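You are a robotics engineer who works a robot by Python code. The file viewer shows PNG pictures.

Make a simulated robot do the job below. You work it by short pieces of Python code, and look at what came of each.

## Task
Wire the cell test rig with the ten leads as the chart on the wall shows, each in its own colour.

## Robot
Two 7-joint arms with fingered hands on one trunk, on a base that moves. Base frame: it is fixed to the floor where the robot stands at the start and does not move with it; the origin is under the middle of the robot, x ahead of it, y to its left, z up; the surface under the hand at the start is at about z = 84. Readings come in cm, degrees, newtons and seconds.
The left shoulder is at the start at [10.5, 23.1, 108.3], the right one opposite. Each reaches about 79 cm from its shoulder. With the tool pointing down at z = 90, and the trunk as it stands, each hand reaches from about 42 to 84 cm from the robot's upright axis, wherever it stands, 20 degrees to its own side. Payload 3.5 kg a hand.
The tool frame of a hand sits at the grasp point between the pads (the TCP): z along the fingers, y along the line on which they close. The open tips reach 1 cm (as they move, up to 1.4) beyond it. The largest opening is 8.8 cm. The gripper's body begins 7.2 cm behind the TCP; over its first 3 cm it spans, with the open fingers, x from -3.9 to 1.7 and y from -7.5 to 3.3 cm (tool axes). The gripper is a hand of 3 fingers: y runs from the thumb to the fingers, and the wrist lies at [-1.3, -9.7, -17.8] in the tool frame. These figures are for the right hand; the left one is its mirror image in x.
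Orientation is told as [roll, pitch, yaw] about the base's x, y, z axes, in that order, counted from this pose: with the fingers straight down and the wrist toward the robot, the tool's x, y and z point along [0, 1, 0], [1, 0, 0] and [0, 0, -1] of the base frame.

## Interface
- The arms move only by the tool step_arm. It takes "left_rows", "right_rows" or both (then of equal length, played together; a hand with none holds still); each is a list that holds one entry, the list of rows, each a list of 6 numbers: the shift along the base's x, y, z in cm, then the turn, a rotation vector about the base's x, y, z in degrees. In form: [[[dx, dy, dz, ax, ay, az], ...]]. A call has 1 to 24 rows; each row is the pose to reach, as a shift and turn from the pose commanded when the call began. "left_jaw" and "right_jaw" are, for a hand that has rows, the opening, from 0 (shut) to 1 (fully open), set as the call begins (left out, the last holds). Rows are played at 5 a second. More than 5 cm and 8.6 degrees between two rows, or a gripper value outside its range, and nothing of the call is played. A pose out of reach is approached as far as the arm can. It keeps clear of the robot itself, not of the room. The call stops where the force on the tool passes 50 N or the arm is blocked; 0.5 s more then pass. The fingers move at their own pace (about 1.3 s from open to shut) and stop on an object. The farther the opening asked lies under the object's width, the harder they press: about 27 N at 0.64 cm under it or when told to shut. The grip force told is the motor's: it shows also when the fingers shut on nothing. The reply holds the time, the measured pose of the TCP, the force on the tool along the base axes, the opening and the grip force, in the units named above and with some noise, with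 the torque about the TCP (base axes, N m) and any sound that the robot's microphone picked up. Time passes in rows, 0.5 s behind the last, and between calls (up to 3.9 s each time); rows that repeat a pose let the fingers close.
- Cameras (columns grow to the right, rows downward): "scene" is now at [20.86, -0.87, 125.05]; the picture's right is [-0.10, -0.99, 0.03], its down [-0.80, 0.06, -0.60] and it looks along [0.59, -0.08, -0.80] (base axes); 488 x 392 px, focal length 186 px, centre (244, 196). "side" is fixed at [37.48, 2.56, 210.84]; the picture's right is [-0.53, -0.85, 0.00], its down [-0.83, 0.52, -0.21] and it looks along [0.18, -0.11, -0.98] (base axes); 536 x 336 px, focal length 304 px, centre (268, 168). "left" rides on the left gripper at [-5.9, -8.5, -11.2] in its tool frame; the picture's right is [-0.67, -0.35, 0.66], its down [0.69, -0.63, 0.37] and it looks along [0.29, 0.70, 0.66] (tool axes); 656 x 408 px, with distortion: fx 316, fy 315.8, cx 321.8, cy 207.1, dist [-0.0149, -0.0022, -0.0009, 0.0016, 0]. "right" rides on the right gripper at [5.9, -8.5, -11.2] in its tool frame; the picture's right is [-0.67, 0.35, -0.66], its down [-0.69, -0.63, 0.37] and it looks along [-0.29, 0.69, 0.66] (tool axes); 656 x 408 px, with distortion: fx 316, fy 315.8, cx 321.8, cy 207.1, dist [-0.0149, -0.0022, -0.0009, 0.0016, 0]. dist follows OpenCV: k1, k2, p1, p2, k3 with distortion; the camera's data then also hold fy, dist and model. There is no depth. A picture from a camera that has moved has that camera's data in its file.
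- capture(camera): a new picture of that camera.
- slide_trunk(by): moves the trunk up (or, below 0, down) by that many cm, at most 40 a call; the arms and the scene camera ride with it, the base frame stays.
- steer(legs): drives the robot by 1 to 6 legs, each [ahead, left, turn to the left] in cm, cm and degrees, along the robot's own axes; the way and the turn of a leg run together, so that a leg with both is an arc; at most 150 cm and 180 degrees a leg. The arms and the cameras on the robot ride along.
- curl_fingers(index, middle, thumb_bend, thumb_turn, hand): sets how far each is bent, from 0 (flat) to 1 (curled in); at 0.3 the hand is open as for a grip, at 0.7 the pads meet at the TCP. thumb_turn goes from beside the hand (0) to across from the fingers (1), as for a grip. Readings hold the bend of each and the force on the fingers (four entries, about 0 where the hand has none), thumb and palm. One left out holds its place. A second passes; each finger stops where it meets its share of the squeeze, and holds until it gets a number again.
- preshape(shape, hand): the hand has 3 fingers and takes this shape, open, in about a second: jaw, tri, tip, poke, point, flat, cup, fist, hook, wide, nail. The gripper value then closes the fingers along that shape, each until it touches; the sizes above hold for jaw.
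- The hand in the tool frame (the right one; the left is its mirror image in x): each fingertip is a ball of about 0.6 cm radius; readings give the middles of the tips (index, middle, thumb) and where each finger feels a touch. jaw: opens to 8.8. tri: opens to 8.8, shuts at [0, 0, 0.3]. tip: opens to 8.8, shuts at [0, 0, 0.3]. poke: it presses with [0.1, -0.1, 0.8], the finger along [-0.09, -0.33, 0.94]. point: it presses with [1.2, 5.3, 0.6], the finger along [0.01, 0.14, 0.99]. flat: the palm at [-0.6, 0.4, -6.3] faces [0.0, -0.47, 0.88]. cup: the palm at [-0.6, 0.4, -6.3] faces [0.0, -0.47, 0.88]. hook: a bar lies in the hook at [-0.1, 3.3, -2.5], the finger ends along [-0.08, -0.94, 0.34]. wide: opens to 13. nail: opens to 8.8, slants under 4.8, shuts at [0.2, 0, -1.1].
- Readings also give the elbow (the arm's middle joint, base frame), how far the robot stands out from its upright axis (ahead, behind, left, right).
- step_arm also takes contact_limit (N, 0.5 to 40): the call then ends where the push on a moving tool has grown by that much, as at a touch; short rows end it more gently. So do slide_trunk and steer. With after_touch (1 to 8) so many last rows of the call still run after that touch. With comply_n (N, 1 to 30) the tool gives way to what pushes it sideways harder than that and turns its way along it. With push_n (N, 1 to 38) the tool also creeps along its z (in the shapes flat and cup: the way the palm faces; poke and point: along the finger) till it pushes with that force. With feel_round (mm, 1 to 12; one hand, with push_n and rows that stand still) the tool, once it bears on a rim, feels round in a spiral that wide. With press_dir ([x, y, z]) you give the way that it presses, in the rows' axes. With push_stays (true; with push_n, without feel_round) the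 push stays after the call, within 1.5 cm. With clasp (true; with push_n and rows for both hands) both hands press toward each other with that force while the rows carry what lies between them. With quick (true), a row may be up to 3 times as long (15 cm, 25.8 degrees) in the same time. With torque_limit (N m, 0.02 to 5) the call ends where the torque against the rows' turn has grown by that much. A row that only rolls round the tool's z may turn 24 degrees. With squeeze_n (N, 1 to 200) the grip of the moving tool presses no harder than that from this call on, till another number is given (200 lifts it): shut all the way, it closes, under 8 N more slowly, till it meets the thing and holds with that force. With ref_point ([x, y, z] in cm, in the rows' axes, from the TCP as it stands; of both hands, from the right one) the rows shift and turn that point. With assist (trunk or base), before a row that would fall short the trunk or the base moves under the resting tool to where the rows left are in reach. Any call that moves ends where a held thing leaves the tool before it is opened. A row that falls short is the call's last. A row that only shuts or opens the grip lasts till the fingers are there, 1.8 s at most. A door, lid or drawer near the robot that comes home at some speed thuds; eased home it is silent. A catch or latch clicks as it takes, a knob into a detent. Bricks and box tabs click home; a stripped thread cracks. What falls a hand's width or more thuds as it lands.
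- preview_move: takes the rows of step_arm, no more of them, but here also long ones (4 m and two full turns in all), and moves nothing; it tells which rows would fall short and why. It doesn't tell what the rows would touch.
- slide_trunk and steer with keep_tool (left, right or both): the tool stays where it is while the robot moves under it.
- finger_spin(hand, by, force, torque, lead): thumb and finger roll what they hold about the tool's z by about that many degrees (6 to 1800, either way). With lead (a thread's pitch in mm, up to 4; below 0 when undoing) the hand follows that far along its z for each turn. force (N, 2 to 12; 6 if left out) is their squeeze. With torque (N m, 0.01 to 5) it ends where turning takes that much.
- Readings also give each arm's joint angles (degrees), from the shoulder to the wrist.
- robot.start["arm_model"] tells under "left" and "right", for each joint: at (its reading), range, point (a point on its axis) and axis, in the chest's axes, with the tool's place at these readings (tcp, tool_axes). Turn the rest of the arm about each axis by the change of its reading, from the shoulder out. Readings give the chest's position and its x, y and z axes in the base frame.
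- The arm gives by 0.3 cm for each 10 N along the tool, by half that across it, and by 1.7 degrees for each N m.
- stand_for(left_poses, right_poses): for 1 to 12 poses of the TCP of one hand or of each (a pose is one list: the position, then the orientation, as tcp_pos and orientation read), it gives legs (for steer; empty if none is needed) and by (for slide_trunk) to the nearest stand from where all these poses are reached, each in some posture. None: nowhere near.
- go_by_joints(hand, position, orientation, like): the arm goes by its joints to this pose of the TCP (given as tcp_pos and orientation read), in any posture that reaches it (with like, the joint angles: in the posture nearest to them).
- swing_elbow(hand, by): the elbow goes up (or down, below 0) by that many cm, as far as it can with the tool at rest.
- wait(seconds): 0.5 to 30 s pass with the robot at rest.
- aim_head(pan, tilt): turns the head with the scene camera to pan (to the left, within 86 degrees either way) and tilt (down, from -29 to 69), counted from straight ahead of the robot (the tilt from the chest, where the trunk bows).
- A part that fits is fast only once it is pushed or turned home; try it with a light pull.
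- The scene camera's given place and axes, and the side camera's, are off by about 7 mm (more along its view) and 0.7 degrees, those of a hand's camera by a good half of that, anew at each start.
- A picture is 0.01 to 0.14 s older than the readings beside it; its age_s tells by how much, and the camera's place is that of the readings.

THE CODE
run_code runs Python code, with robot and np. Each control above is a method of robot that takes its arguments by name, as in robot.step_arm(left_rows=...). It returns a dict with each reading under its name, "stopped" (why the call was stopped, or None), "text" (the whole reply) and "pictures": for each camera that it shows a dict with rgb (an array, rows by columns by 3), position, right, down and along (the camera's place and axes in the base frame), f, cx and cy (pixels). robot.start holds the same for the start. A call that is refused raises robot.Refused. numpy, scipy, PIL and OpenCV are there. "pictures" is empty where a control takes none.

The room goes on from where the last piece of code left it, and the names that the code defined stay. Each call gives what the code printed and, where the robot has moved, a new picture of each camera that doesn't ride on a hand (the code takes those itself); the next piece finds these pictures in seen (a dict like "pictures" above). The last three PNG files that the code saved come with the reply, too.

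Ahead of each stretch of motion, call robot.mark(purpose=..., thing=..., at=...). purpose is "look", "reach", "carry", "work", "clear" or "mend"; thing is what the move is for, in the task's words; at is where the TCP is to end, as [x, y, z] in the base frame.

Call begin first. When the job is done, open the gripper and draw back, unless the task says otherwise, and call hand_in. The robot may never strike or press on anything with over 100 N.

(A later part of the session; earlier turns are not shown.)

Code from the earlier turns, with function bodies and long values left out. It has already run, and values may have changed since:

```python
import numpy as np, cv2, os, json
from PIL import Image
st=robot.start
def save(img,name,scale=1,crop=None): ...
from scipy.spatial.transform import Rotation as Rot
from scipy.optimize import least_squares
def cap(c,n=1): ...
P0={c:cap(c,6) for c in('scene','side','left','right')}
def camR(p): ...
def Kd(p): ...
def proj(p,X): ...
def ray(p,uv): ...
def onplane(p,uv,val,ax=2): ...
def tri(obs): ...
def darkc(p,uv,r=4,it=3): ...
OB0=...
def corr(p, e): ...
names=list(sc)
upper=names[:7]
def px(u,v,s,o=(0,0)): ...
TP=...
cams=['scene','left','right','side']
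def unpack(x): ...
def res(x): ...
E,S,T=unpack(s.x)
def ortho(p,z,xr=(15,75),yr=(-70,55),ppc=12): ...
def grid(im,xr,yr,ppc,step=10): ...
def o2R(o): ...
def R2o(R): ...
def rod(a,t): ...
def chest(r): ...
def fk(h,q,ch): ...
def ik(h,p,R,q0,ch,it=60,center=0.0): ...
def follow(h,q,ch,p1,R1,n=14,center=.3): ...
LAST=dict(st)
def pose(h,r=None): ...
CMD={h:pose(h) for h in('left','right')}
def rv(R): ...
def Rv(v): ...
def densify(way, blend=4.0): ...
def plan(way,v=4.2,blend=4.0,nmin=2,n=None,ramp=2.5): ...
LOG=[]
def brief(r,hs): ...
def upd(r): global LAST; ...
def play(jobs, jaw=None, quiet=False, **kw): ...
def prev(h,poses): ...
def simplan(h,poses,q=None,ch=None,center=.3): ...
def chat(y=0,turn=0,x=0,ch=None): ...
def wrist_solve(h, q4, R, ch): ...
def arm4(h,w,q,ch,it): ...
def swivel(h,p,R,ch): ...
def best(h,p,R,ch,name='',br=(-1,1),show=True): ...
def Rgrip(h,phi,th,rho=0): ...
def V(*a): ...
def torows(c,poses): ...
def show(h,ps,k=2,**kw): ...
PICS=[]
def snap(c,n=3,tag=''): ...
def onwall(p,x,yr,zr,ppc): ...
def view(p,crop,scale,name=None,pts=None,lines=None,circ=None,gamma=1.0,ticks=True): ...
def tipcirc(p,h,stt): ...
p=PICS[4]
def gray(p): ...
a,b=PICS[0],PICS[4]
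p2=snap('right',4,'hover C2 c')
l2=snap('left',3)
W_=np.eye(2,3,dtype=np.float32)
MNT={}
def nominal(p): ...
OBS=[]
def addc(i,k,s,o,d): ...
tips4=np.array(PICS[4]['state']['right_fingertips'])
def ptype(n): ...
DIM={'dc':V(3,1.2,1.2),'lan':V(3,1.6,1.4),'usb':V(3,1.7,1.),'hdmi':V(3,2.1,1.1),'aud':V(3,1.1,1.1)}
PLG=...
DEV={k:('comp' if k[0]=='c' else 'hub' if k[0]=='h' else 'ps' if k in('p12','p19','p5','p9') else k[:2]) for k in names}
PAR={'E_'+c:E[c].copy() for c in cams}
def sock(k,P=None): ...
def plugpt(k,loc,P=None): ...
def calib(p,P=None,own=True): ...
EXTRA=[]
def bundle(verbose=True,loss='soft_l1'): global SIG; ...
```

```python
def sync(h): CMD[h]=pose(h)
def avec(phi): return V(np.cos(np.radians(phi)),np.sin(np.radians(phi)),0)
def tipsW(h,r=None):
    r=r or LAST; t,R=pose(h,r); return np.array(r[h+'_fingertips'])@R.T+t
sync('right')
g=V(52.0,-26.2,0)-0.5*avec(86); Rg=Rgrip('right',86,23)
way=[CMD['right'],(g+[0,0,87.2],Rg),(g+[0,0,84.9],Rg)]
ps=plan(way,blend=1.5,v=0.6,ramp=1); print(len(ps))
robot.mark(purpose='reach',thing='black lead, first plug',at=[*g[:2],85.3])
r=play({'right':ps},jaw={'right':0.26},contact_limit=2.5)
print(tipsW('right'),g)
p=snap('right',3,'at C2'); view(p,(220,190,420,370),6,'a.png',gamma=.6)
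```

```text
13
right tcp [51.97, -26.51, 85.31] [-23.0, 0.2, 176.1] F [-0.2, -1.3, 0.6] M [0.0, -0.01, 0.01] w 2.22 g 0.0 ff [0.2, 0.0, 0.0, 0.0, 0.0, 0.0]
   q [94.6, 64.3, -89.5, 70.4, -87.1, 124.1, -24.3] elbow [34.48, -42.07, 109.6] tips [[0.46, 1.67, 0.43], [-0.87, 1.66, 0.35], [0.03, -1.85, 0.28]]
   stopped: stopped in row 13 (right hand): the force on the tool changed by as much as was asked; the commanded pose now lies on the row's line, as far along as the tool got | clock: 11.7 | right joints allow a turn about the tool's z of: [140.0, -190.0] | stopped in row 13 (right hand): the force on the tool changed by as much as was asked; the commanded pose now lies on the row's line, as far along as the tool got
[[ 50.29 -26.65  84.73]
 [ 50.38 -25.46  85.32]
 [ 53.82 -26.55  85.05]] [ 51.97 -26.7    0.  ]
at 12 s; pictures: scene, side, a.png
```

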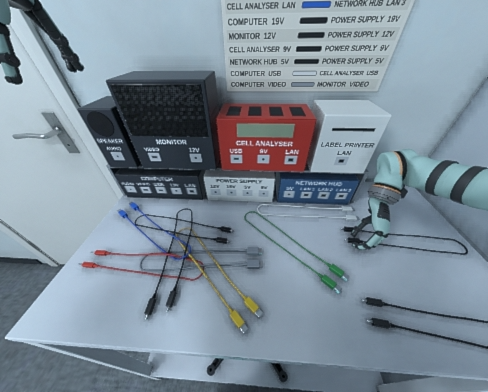

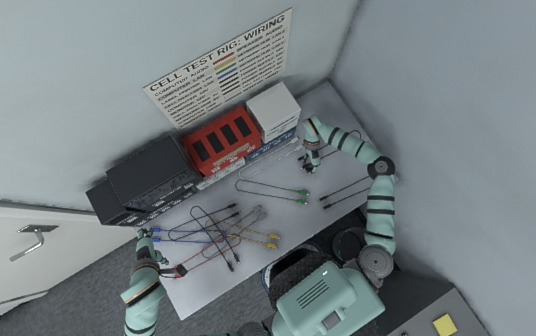

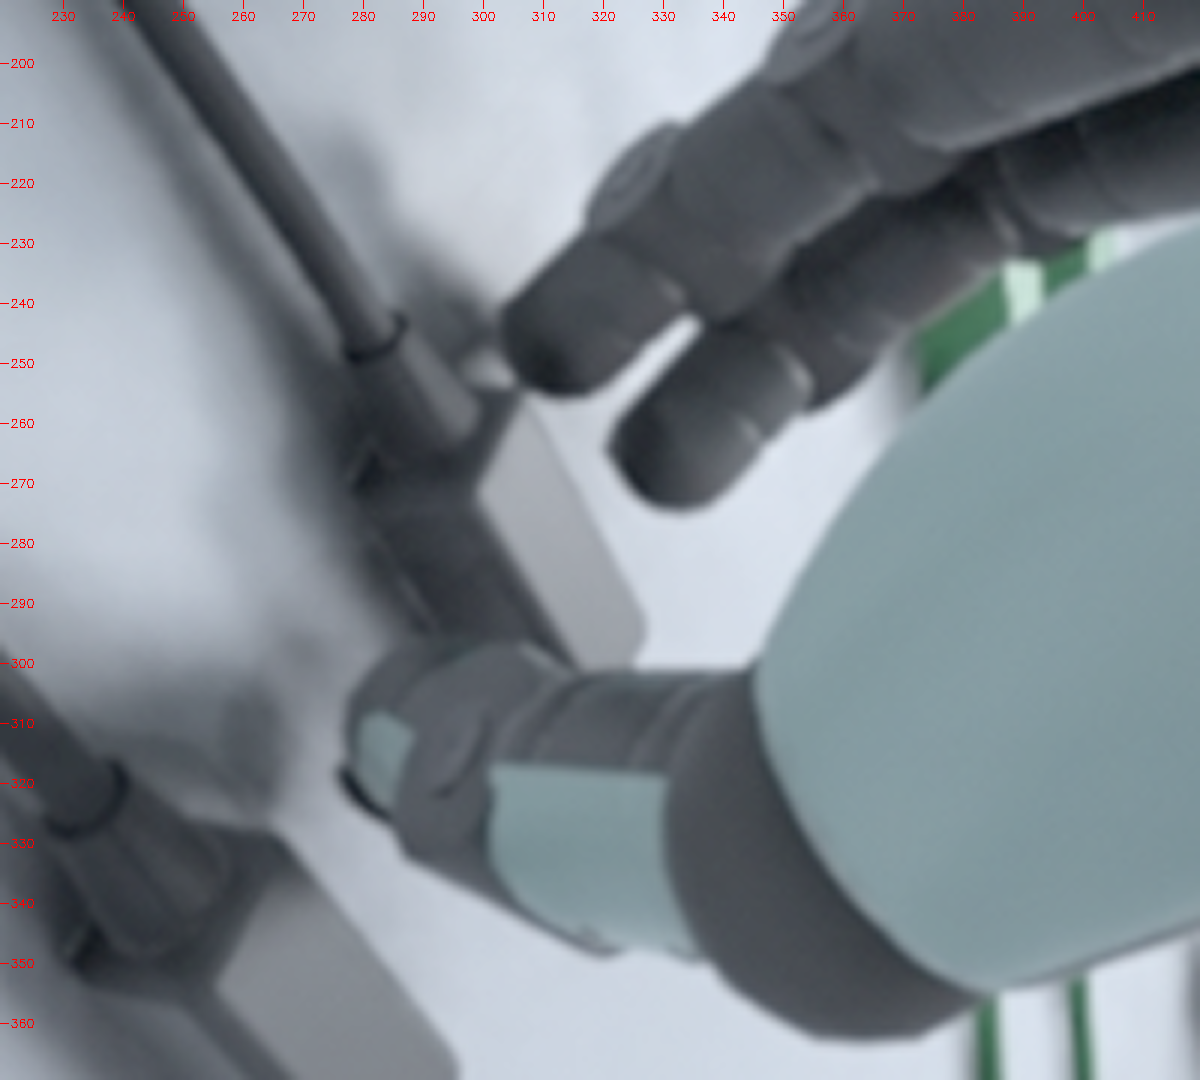

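```python
i=p['id']
addc(i,'C2',6,(220,190),{'brt':(476,494),'blt':(522,388),'flt':(650,622),'bru':(348,490)})
addc(i,'C1',6,(220,190),{'brt':(212,988),'blt':(282,836),'bru':(66,962)})
tp=V(0.5,1.7,0.35),V(-.9,1.72,.32),V(0,-1.8,.3)
for j,uv in enumerate(((314,244.5),(332,263.7),(292,310))): OBS.append((i,'tip',j,tp[j],V(*uv),2.))
EXTRA.append(lambda P:(P['zt'][0]-84.17)/.07)
bundle()
for k in('C1','C2'): print(k,PAR['pl_'+k],SIG['pl_'+k])
CORN=np.array([[a,b,c] for a in(-1,1) for b in(-1,1) for c in(-1,1)],float)
EDG=[(a,b) for a in range(8) for b in range(a) if np.abs(CORN[a]-CORN[b]).sum()==2]
def boxlines(q,c,R,d,col=(0,255,0)):
    uv=proj(q,c+(CORN*d/2)@R.T); return [(uv[a],uv[b],col) for a,b in EDG]
def pluglines(q,k): return boxlines(q,plugpt(k,(0,0,0)),Rv([0,0,PAR['pl_'+k][2]]),PAR['dim_'+ptype(k)])
view(p,(220,190,420,370),6,'a.png',gamma=.6,lines=pluglines(calib(p),'C2')+pluglines(calib(p),'C1'),circ=tipcirc(calib(p,own=False),'right',p['state']))
```

```text
4 right hover C2 b rms/sig 0.62 [ 0.03  0.04  0.   -0.02  0.03 -0.01]
5 scene chart2 rms/sig 0.39 [ 0.01  0.    0.   -0.    0.   -0.01]
7 scene work pose rms/sig 0.25 [-0.    0.01  0.   -0.01  0.    0.01]
10 scene start rms/sig 0.30 [-0.01 -0.   -0.01  0.    0.01  0.  ]
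11 left start rms/sig 0.34 [-0.01  0.01 -0.01  0.01 -0.01 -0.02]
12 right start rms/sig 0.50 [-0.    0.01  0.02 -0.01 -0.    0.  ]
13 side start rms/sig 0.35 [ 0.    0.    0.   -0.    0.01 -0.  ]
14 right at C2 rms/sig 0.72 [-0.04 -0.03 -0.    0.02 -0.01  0.01]
E_scene [-0.04  0.6  -1.06 -0.59  0.26 -0.03] +- [0.13 0.12 0.13 0.14 0.12 0.1 ]
E_left [-0.27  0.13 -0.35  0.09 -0.08 -0.25] +- [0.18 0.15 0.17 0.17 0.17 0.15]
E_right [-0.04 -0.36  0.73  0.06  0.26 -0.14] +- [0.05 0.07 0.14 0.15 0.15 0.14]
E_side [ 0.21  0.04  0.3  -0.08  0.37 -0.13] +- [0.47 0.46 0.48 0.22 0.22 0.24]
rack [ 66.32   0.04 100.46  87.99] +- [0.17 0.28 0.16 0.2 ]
zt [84.18] +- [0.06]
dim_dc [2.71 0.97 1.07] +- [0.03 0.02 0.02]
{'spk': 40.51, 'monV': 29.49, 'mon12': 17.59, 'anU': 6.16, 'an9': -1.34, 'anL': -8.83, 'prL': -22.32, 'cA': 42.05, 'cV': 36.74, 'cU': 31.66, 'c19': 26.48, 'cL': 21.31, 'p12': 13.42, 'p19': 8.23, 'p5': 3.05, 'p9': -2.13, 'h5': -10.11, 'h1': -15.5, 'h2': -20.88, 'h3': -26.29}
{'dx_mo': -0.0, 'dx_ps': 0.01, 'dx_sp': 0.0, 'dx_an': -0.01, 'dx_comp': 0.02, 'dx_pr': 0.0, 'dx_hub': -0.02}
C1 [ 55.78 -26.46  86.03] [0.08 0.09 0.75]
C2 [ 52.03 -26.16  86.29] [0.07 0.08 0.59]
at 12 s; pictures: a.png
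```

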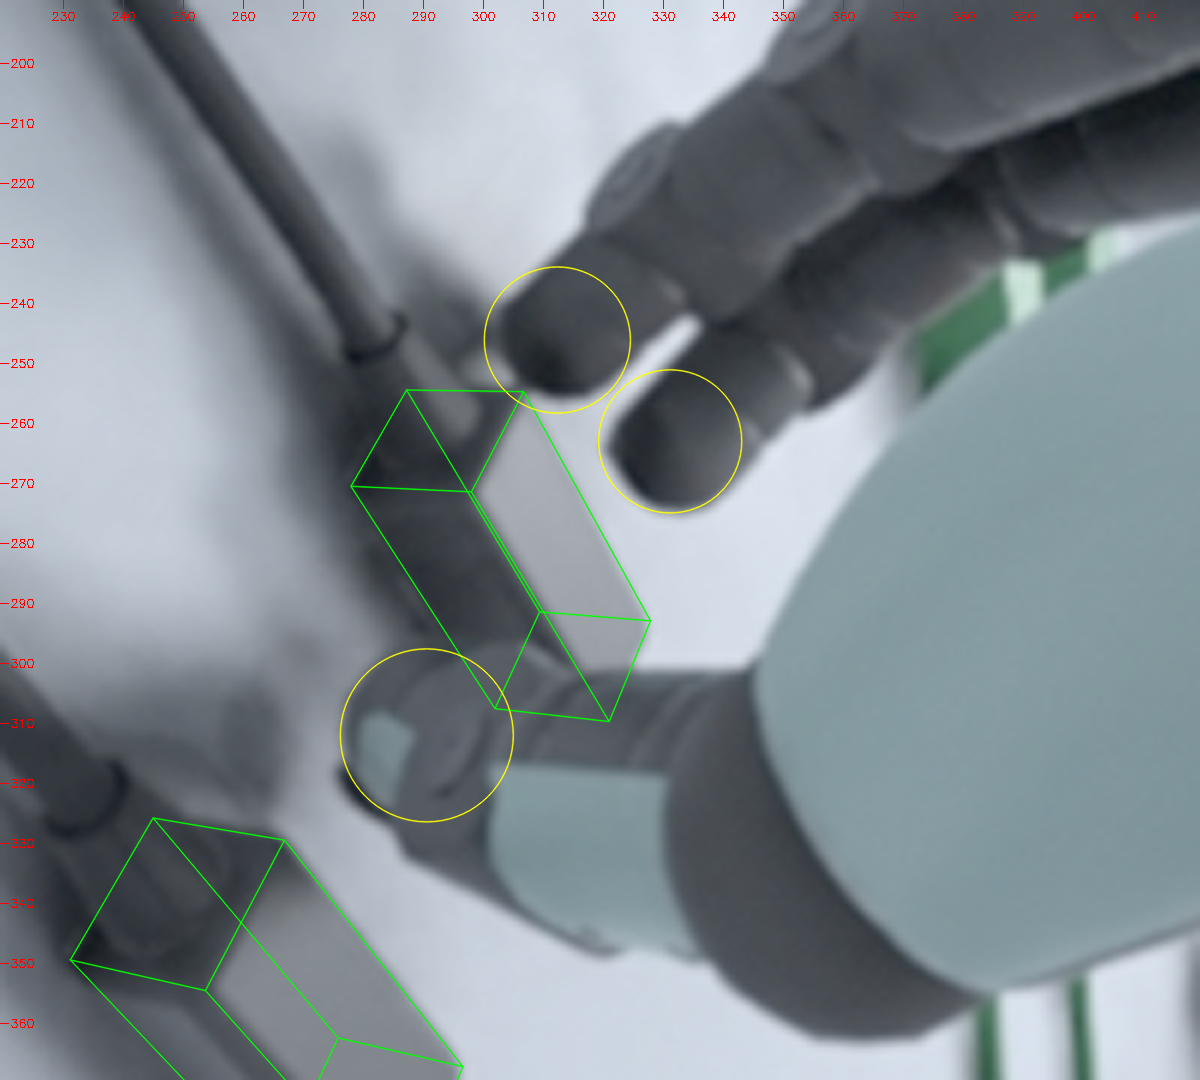

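```python
c=CMD['right']; t=(c[0]+V(0,-.13,.02),c[1])
r=play({'right':[t,t,t]},jaw={'right':0})
print(r['text'])
p=snap('right',3,'closed C2'); view(p,(240,200,400,350),7,'a.png',gamma=.6,lines=pluglines(calib(p),'C2'),circ=tipcirc(calib(p,own=False),'right',p['state']))
view(p,(240,200,400,350),7,'b.png',gamma=.6)
```

```text
right tcp [51.92, -26.8, 85.42] [-23.0, 0.3, 176.0] F [0.6, 0.4, 3.1] M [0.01, 0.01, -0.02] w 0.6 g 27.2 ff [15.7, 9.0, 0.0, 0.0, 23.2, 0.0]
   q [94.7, 64.5, -89.5, 70.6, -87.1, 124.2, -24.4] elbow [34.47, -41.72, 109.74] tips [[0.64, 0.62, 0.41], [-0.97, 0.68, 0.22], [-0.02, -1.0, 0.21]]
   stopped: None | clock: 12.9 | right joints allow a turn about the tool's z of: [140.0, -190.0]
clock: 12.9
left_tcp_pos: [49.96, 29.89, 123.49]
left_orientation: [-0.1, 0.0, 0.1]
left_wrist_force: [0.5, 0.9, 0.1]
left_mean force: [-0.45, 0.25, 0.1]
left_moment: [-0.03, 0.0, -0.01]
left_gripper_width: 8.78
left_gripper_force: 0.1
left_shape: jaw
left_bend: [0.3, 0.3, 0.3, 0.97]
left_finger forces: [0.0, 0.0, 0.0, 0.1, 0.1, 0.0]
left_fingertips: [[-0.49, 4.86, 0.22], [0.94, 4.98, 0.31], [-0.03, -4.95, 0.09]]
left_joint angles: [121.7, 83.5, -52.2, 92.0, 140.6, -132.0, 86.5]
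left_elbow: [25.44, 45.98, 121.86]
right_tcp_pos: [51.92, -26.8, 85.42]
right_orientation: [-23.0, 0.3, 176.0]
right_wrist_force: [0.6, 0.4, 3.1]
right_mean force: [-0.04, 0.4, 0.82]
right_moment: [0.01, 0.01, -0.02]
right_gripper_width: 0.6
right_gripper_force: 27.2
right_shape: jaw
right_bend: [0.68, 0.7, 0.66, 1.0]
right_finger forces: [15.7, 9.0, 0.0, 0.0, 23.2, 0.0]
right_fingertips: [[0.64, 0.62, 0.41], [-0.97, 0.68, 0.22], [-0.02, -1.0, 0.21]]
right_touch: [[0.51, 0.45, 0.42], [-0.74, 0.39, 0.56], [-0.02, -0.76, 0.26]]
right_joint angles: [94.7, 64.5, -89.5, 70.6, -87.1, 124.2, -24.4]
right_elbow: [34.47, -41.72, 109.74]
right joints allow a turn about the tool's z of: [140.0, -190.0]
trunk travel left (down, up): [-15.0, 30.5]
robot x, y, heading: [-0.35, 0.4, 0.1]
stands out: [66.7, 26.4, 52.9, 49.2]
chest position: [4.82, -0.03, 106.71]
chest axes: [[0.9693, 0.0, -0.2458], [0.0, 1.0, -0.0003], [0.2458, 0.0003, 0.9693]]
head pan, tilt: [3.9, 26.9]
at 13 s; pictures: scene, side, a.png, b.png
```

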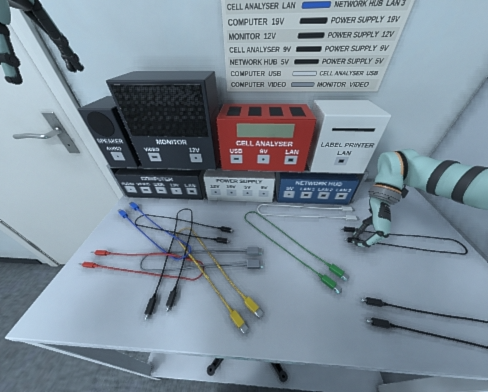

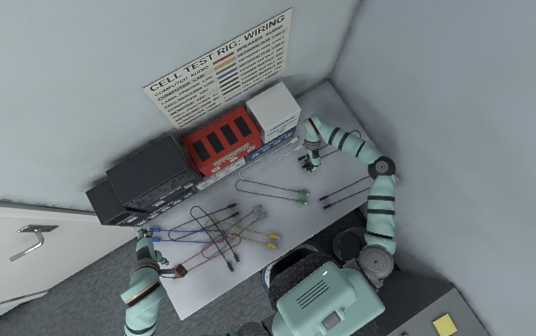

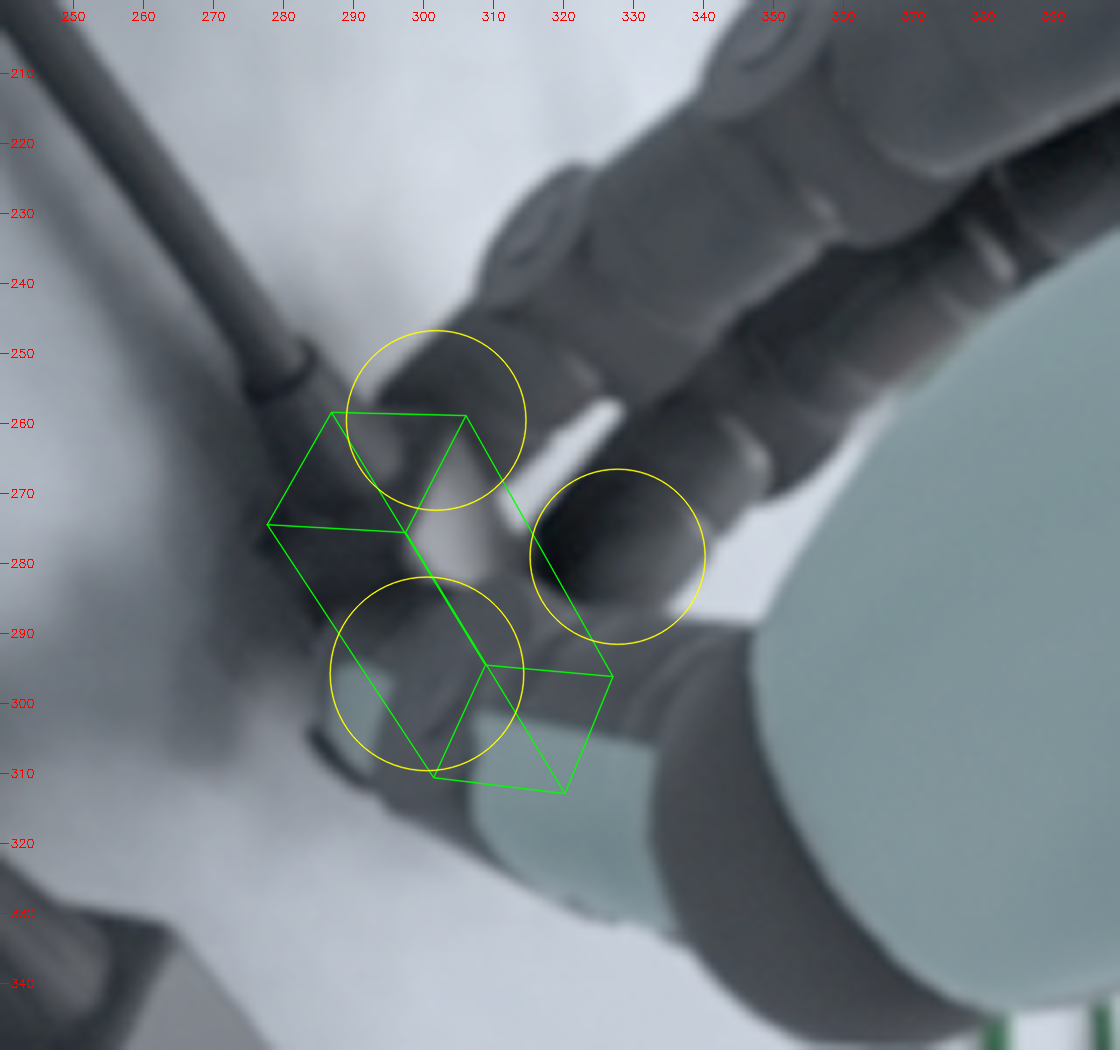

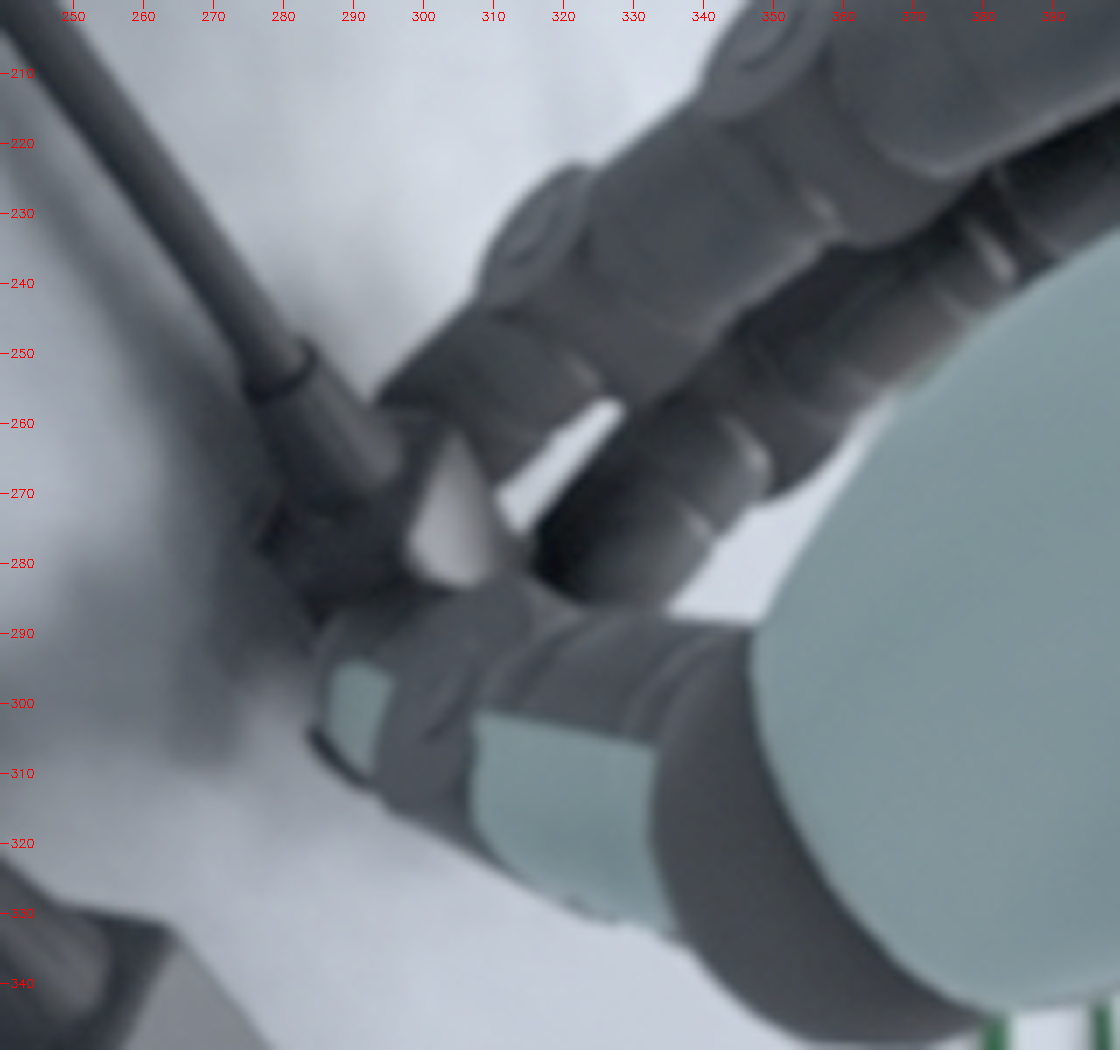

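```python
def held_from_table(h,k):
    t,R=pose(h); c=plugpt(k,(0,0,0)); return R.T@(c-t),R.T@Rv([0,0,PAR['pl_'+k][2]])
HELD=held_from_table('right','C2'); print(HELD[0],HELD[1])
def tool_for(held,centre,Rp=np.eye(3)):
    R=Rp@held[1].T; return np.array(centre,float)-R@held[0],R
def fakecam(h,t,R):
    q=dict(P0[h]); q['state']={h+'_tcp_pos':t,h+'_orientation':R2o(R)}; q['id']=-1; return calib(q)
for back,up in((2,0),(4,0),(4,2)):
    t,R=tool_for(HELD,sock('p5')-V(1.36+.95+back,0,-up)); q=fakecam('right',t,R)
    print(back,up,t,{k:proj(q,sock(k))[0].round().tolist() for k in('cL','p12','p19','p5','p9','h5','an9','anU')})
pre=tool_for(HELD,sock('p5')-V(1.36+.95+1.5,0,0))
way=[CMD['right'],(V(51.3,-26.3,88.5),Rgrip('right',84,23)),(V(49,-19,91.5),Rgrip('right',62,23)),(V(51.5,-3,91.5),Rgrip('right',18,23)),(V(57.5,3,89.3),pre[1]),pre]
ps=plan(way,blend=6,v=3.3); show('right',ps); r=prev('right',ps)
```

```text
[-0.32 -0.07  0.9 ] [[-0.92  0.   -0.39]
 [ 0.01  1.   -0.01]
 [ 0.39 -0.01 -0.92]]
2 0 [61.37  3.12 88.69] {'cL': [397.0, 159.0], 'p12': [378.0, 213.0], 'p19': [360.0, 264.0], 'p5': [334.0, 336.0], 'p9': [296.0, 444.0], 'h5': [184.0, 750.0], 'an9': [696.0, 545.0], 'anU': [621.0, 309.0]}
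4 0 [59.37  3.12 88.69] {'cL': [402.0, 177.0], 'p12': [385.0, 232.0], 'p19': [368.0, 284.0], 'p5': [346.0, 355.0], 'p9': [313.0, 460.0], 'h5': [221.0, 742.0], 'an9': [677.0, 557.0], 'anU': [614.0, 335.0]}
4 2 [59.37  3.12 90.69] {'cL': [382.0, 179.0], 'p12': [361.0, 233.0], 'p19': [342.0, 282.0], 'p5': [316.0, 350.0], 'p9': [279.0, 447.0], 'h5': [179.0, 701.0], 'an9': [595.0, 533.0], 'anU': [561.0, 330.0]}
[ 51.4 -26.   87.8] [ 99.  66. -94.  73. -81. 121. -20.] 0.0 el [ 34. -42. 111.] wr [ 60. -33. 105.]
[ 50.  -22.   90.2] [ 97.  71. -84.  85. -73. 108.   7.] 0.0 el [ 32. -44. 111.] wr [ 57. -31. 107.]
[ 49.2 -17.8  91.5] [ 93.  72. -76.  95. -68.  93.  31.] 0.0 el [ 32. -45. 111.] wr [ 55. -28. 108.]
[ 49.9 -13.3  91.5] [ 91.  70. -72. 100. -69.  79.  54.] 0.0 el [ 32. -44. 110.] wr [ 53. -24. 108.]
[50.6 -8.9 91.5] [ 92.  66. -71. 104. -73.  65.  78.] 0.0 el [ 34. -43. 109.] wr [ 51. -20. 108.]
[51.3 -4.4 91.5] [ 96.  61. -74. 107. -83.  54. 105.] 0.0 el [ 36. -41. 110.] wr [ 50. -16. 108.]
[54.3 -0.2 90.5] [ 99.  52. -77. 102. -97.  49. 130.] 0.0 el [ 38. -36. 110.] wr [ 50. -11. 107.]
[59.3  3.  89.1] [  96.   42.  -73.   89. -109.   54.  137.] 0.0 el [ 40. -32. 107.] wr [ 54.  -7. 106.]
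[61.9  3.1 88.7] [  96.   39.  -73.   81. -105.   53.  131.] 0.0 el [ 40. -30. 107.] wr [ 56.  -6. 106.]
18 rows; max step 3.2 6.31 6.31
every row is in reach
right fingertips at the last pose, as now bent (base frame): [[61.4, 3.8, 88.2], [62.7, 3.8, 89.0], [61.8, 2.1, 88.6]]
at 13 s; pictures: scene, side
```

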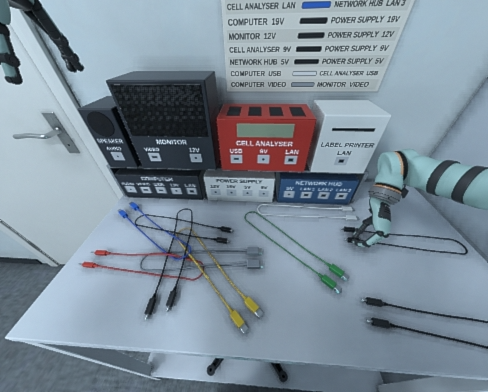

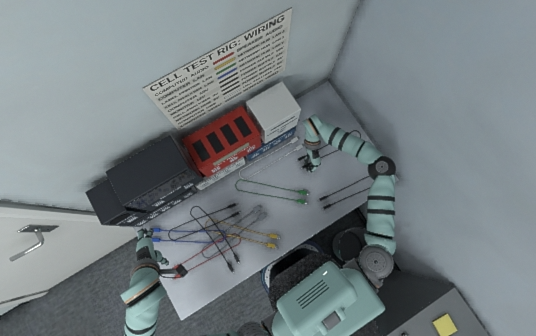

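```python
pre=tool_for(HELD,sock('p5')-V(1.36+.95+3.5,0,0))
way=[CMD['right'],(V(51.3,-26.3,88.5),Rgrip('right',84,23)),(V(49,-19,91.5),Rgrip('right',62,23)),(V(51.5,-4,91.5),Rgrip('right',18,23)),(V(56.5,2.6,89.5),pre[1]),pre]
ps=plan(way,blend=6,v=3.3)
robot.mark(purpose='carry',thing='black lead to power supply 5V',at=pre[0].round(1).tolist())
r=play({'right':ps}); print(pre[0],R2o(pre[1]),r.get('right_touch'))
def heldlines(q,h,held,typ,state=None,col=(0,255,0)):
    t,R=pose(h,state); c=t+R@held[0]; Rp=R@held[1]; d=DIMS[typ]
    L=boxlines(q,c,Rp,d[:3],col); uv=proj(q,[c-Rp[:,0]*(d[0]/2+1.3),c+Rp[:,0]*(d[0]/2+d[3])]); return L+[(uv[0],uv[1],(255,255,0))]
DIMS={'dc':np.r_[PAR['dim_dc'],.95]}
p=snap('right',4,'pre p5'); q=calib(p); view(p,(0,0,656,408),2,'a.png',pts=proj(q,[sock(k) for k in names if k not in('h1','h2','h3','prL','anL')]))
view(p,(240,220,400,400),6,'b.png',gamma=.7,lines=heldlines(q,'right',HELD,'dc'),pts=proj(q,sock('p5')))
s=snap('scene',6,'pre p5'); l=snap('left',6,'pre p5')
qs=calib(s); ql=calib(l)
u=proj(qs,LAST['right_tcp_pos'])[0].astype(int); im1=view(s,(u[0]-25,u[1]-28,u[0]+25,u[1]+22),16,lines=heldlines(qs,'right',HELD,'dc'),pts=proj(qs,sock('p5')))
u=proj(ql,LAST['right_tcp_pos'])[0].astype(int); print(u); im2=view(l,(min(u[0]-40,596),u[1]-35,min(u[0]+20,656),u[1]+15),16,lines=heldlines(ql,'right',HELD,'dc'),pts=proj(ql,sock('p5')))
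save(np.hstack([im1,im2]),'c.png')
```

```text
right tcp [59.7, 3.06, 88.74] [-23.1, 0.2, 89.7] F [-0.5, -0.4, -0.8] M [-0.02, 0.0, 0.02] w 0.33 g 26.8 ff [18.8, 7.5, 0.0, 0.1, 26.3, 0.1]
   q [101.6, 42.9, -81.9, 88.7, -102.5, 45.9, 140.1] elbow [39.45, -31.73, 109.9] tips [[0.64, 0.85, 0.42], [-1.11, 0.67, 0.48], [-0.08, -0.9, 0.13]]
   stopped: None | clock: 17.8 | right joints allow a turn about the tool's z of: [30.0, -110.0]
[59.87  3.12 88.69] [-23.     0.3   89.71] [[0.44, 0.61, 0.27], [-1.0, 0.66, 1.07], [0.01, -0.63, 0.2]]
[639 131]
at 18 s; pictures: scene, side, a.png, b.png, c.png
```

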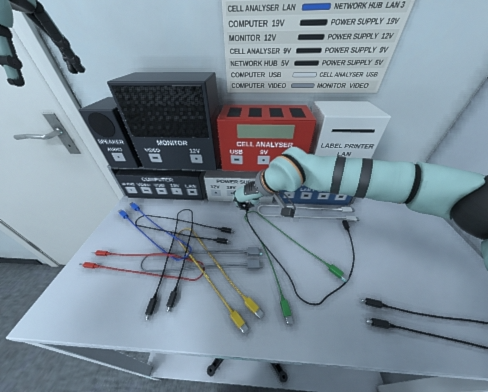

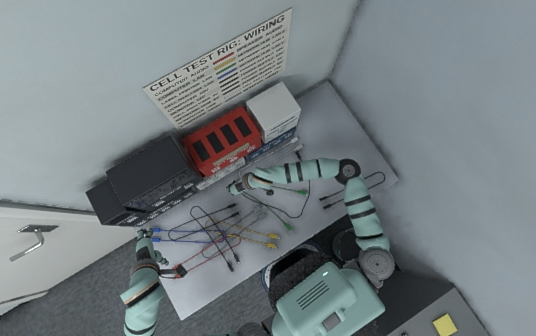

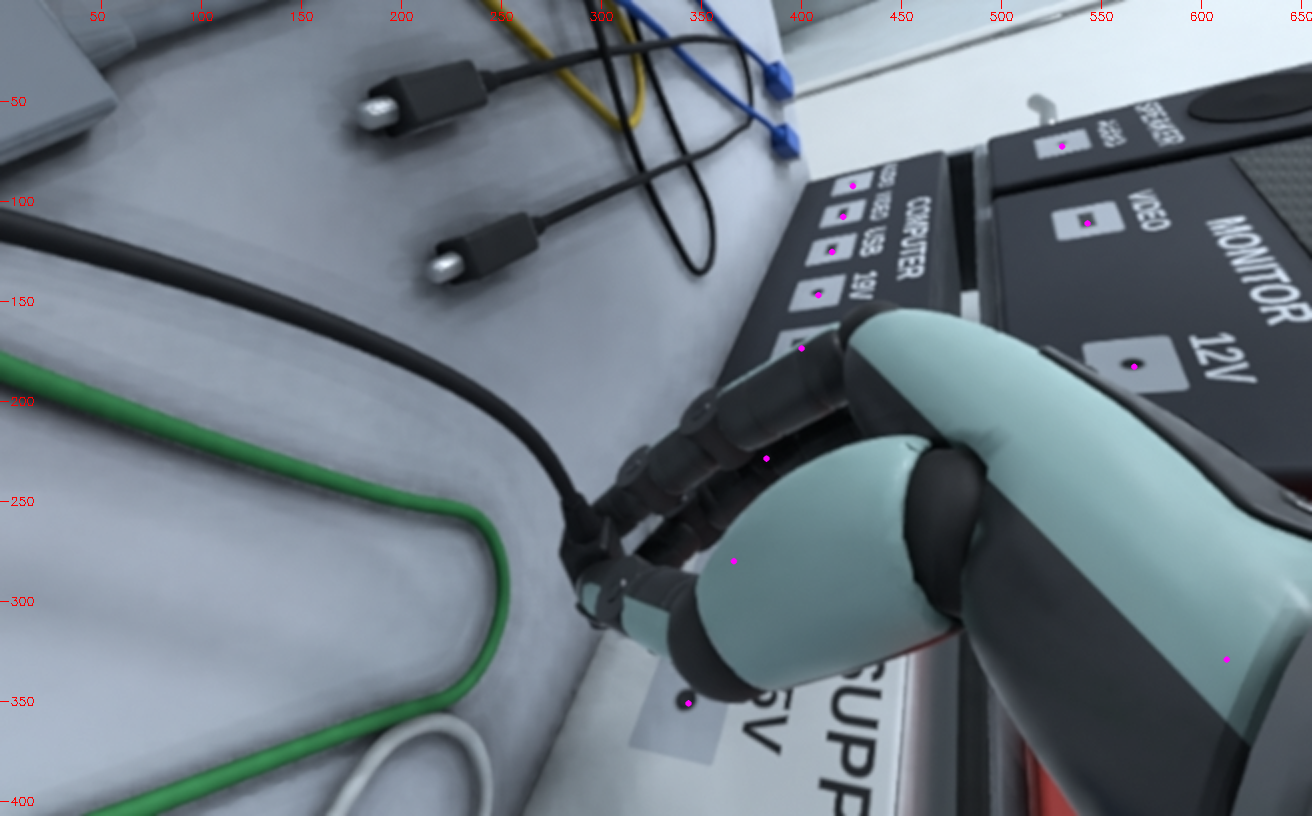

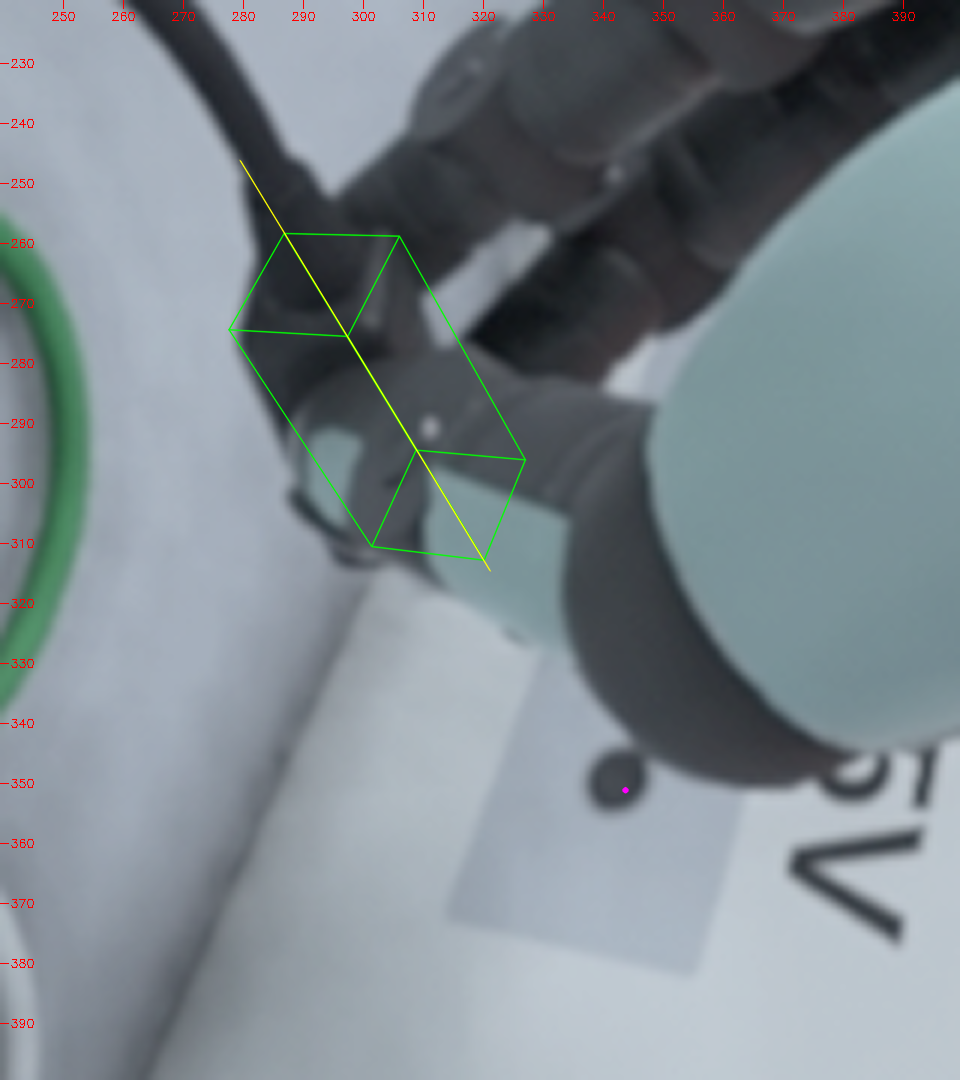

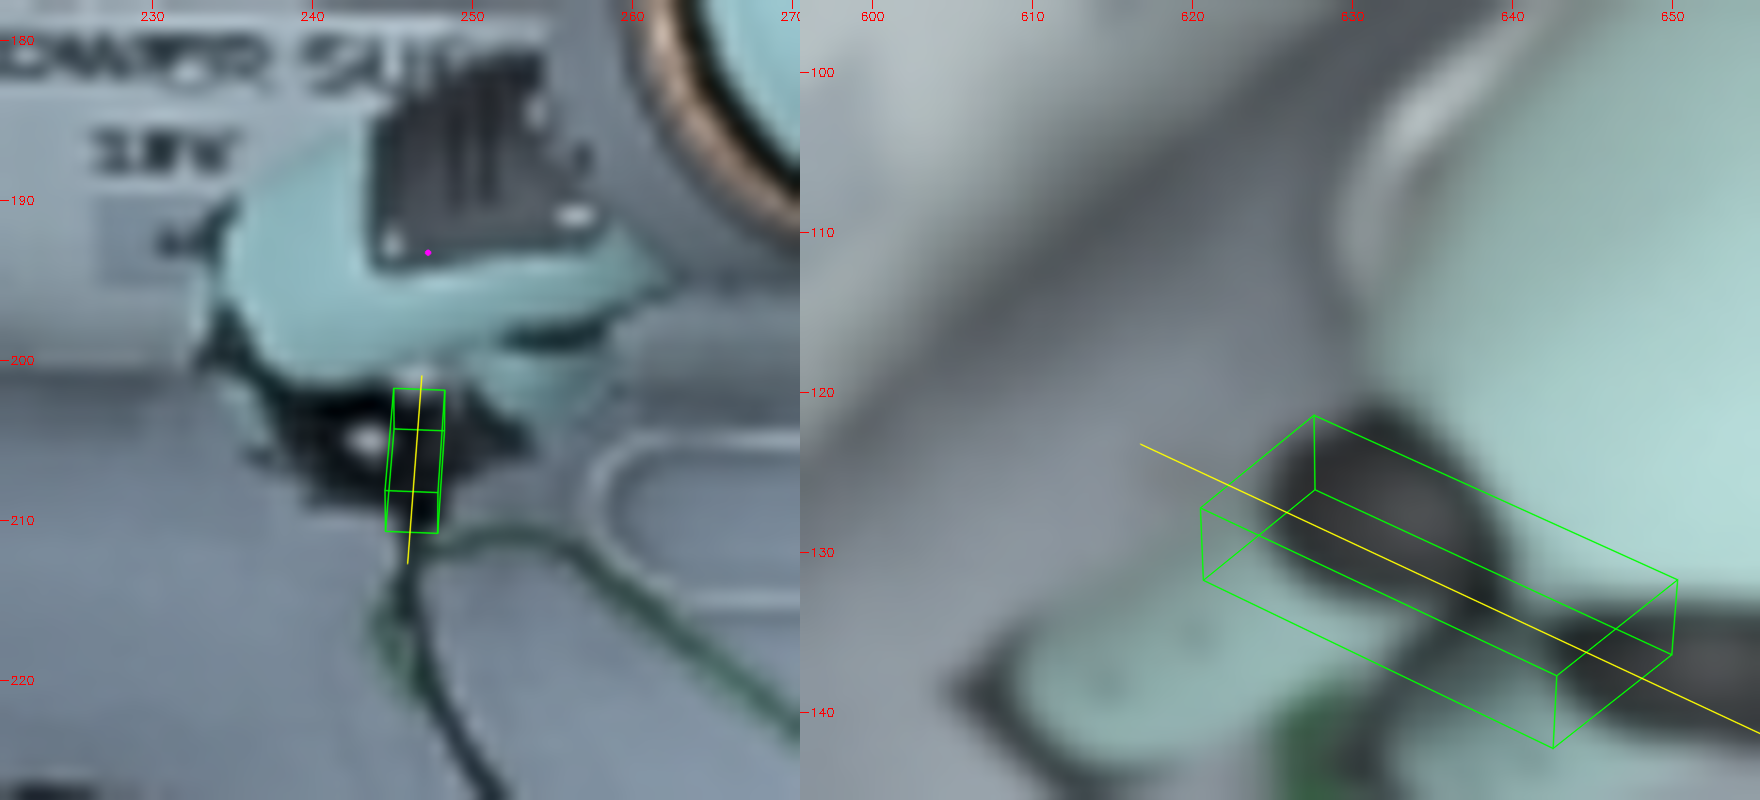

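```python
xr,yr=(22,72),(-60,50)
def top(s,name='a.png',xr=(22,72),yr=(-60,50),ppc=14): save(grid(ortho(calib(s),84.5,xr,yr,ppc),xr,yr,ppc),name)
top(s)
p=snap('right',10,'pre p5')
def enh(p,lo=10,hi=140):
    q=dict(p); q['rgb']=(np.clip((p['rgb'].astype(float)-lo)/(hi-lo),0,1)**.8*255).astype(np.uint8); return q
view(enh(p),(255,225,345,325),12,'b.png')
d=snap('side',6); u=proj(calib(d),LAST['right_tcp_pos'])[0].astype(int); view(d,(u[0]-40,u[1]-50,u[0]+90,u[1]+60),9,'c.png')
```

```text
at 18 s; pictures: a.png, b.png, c.png
```

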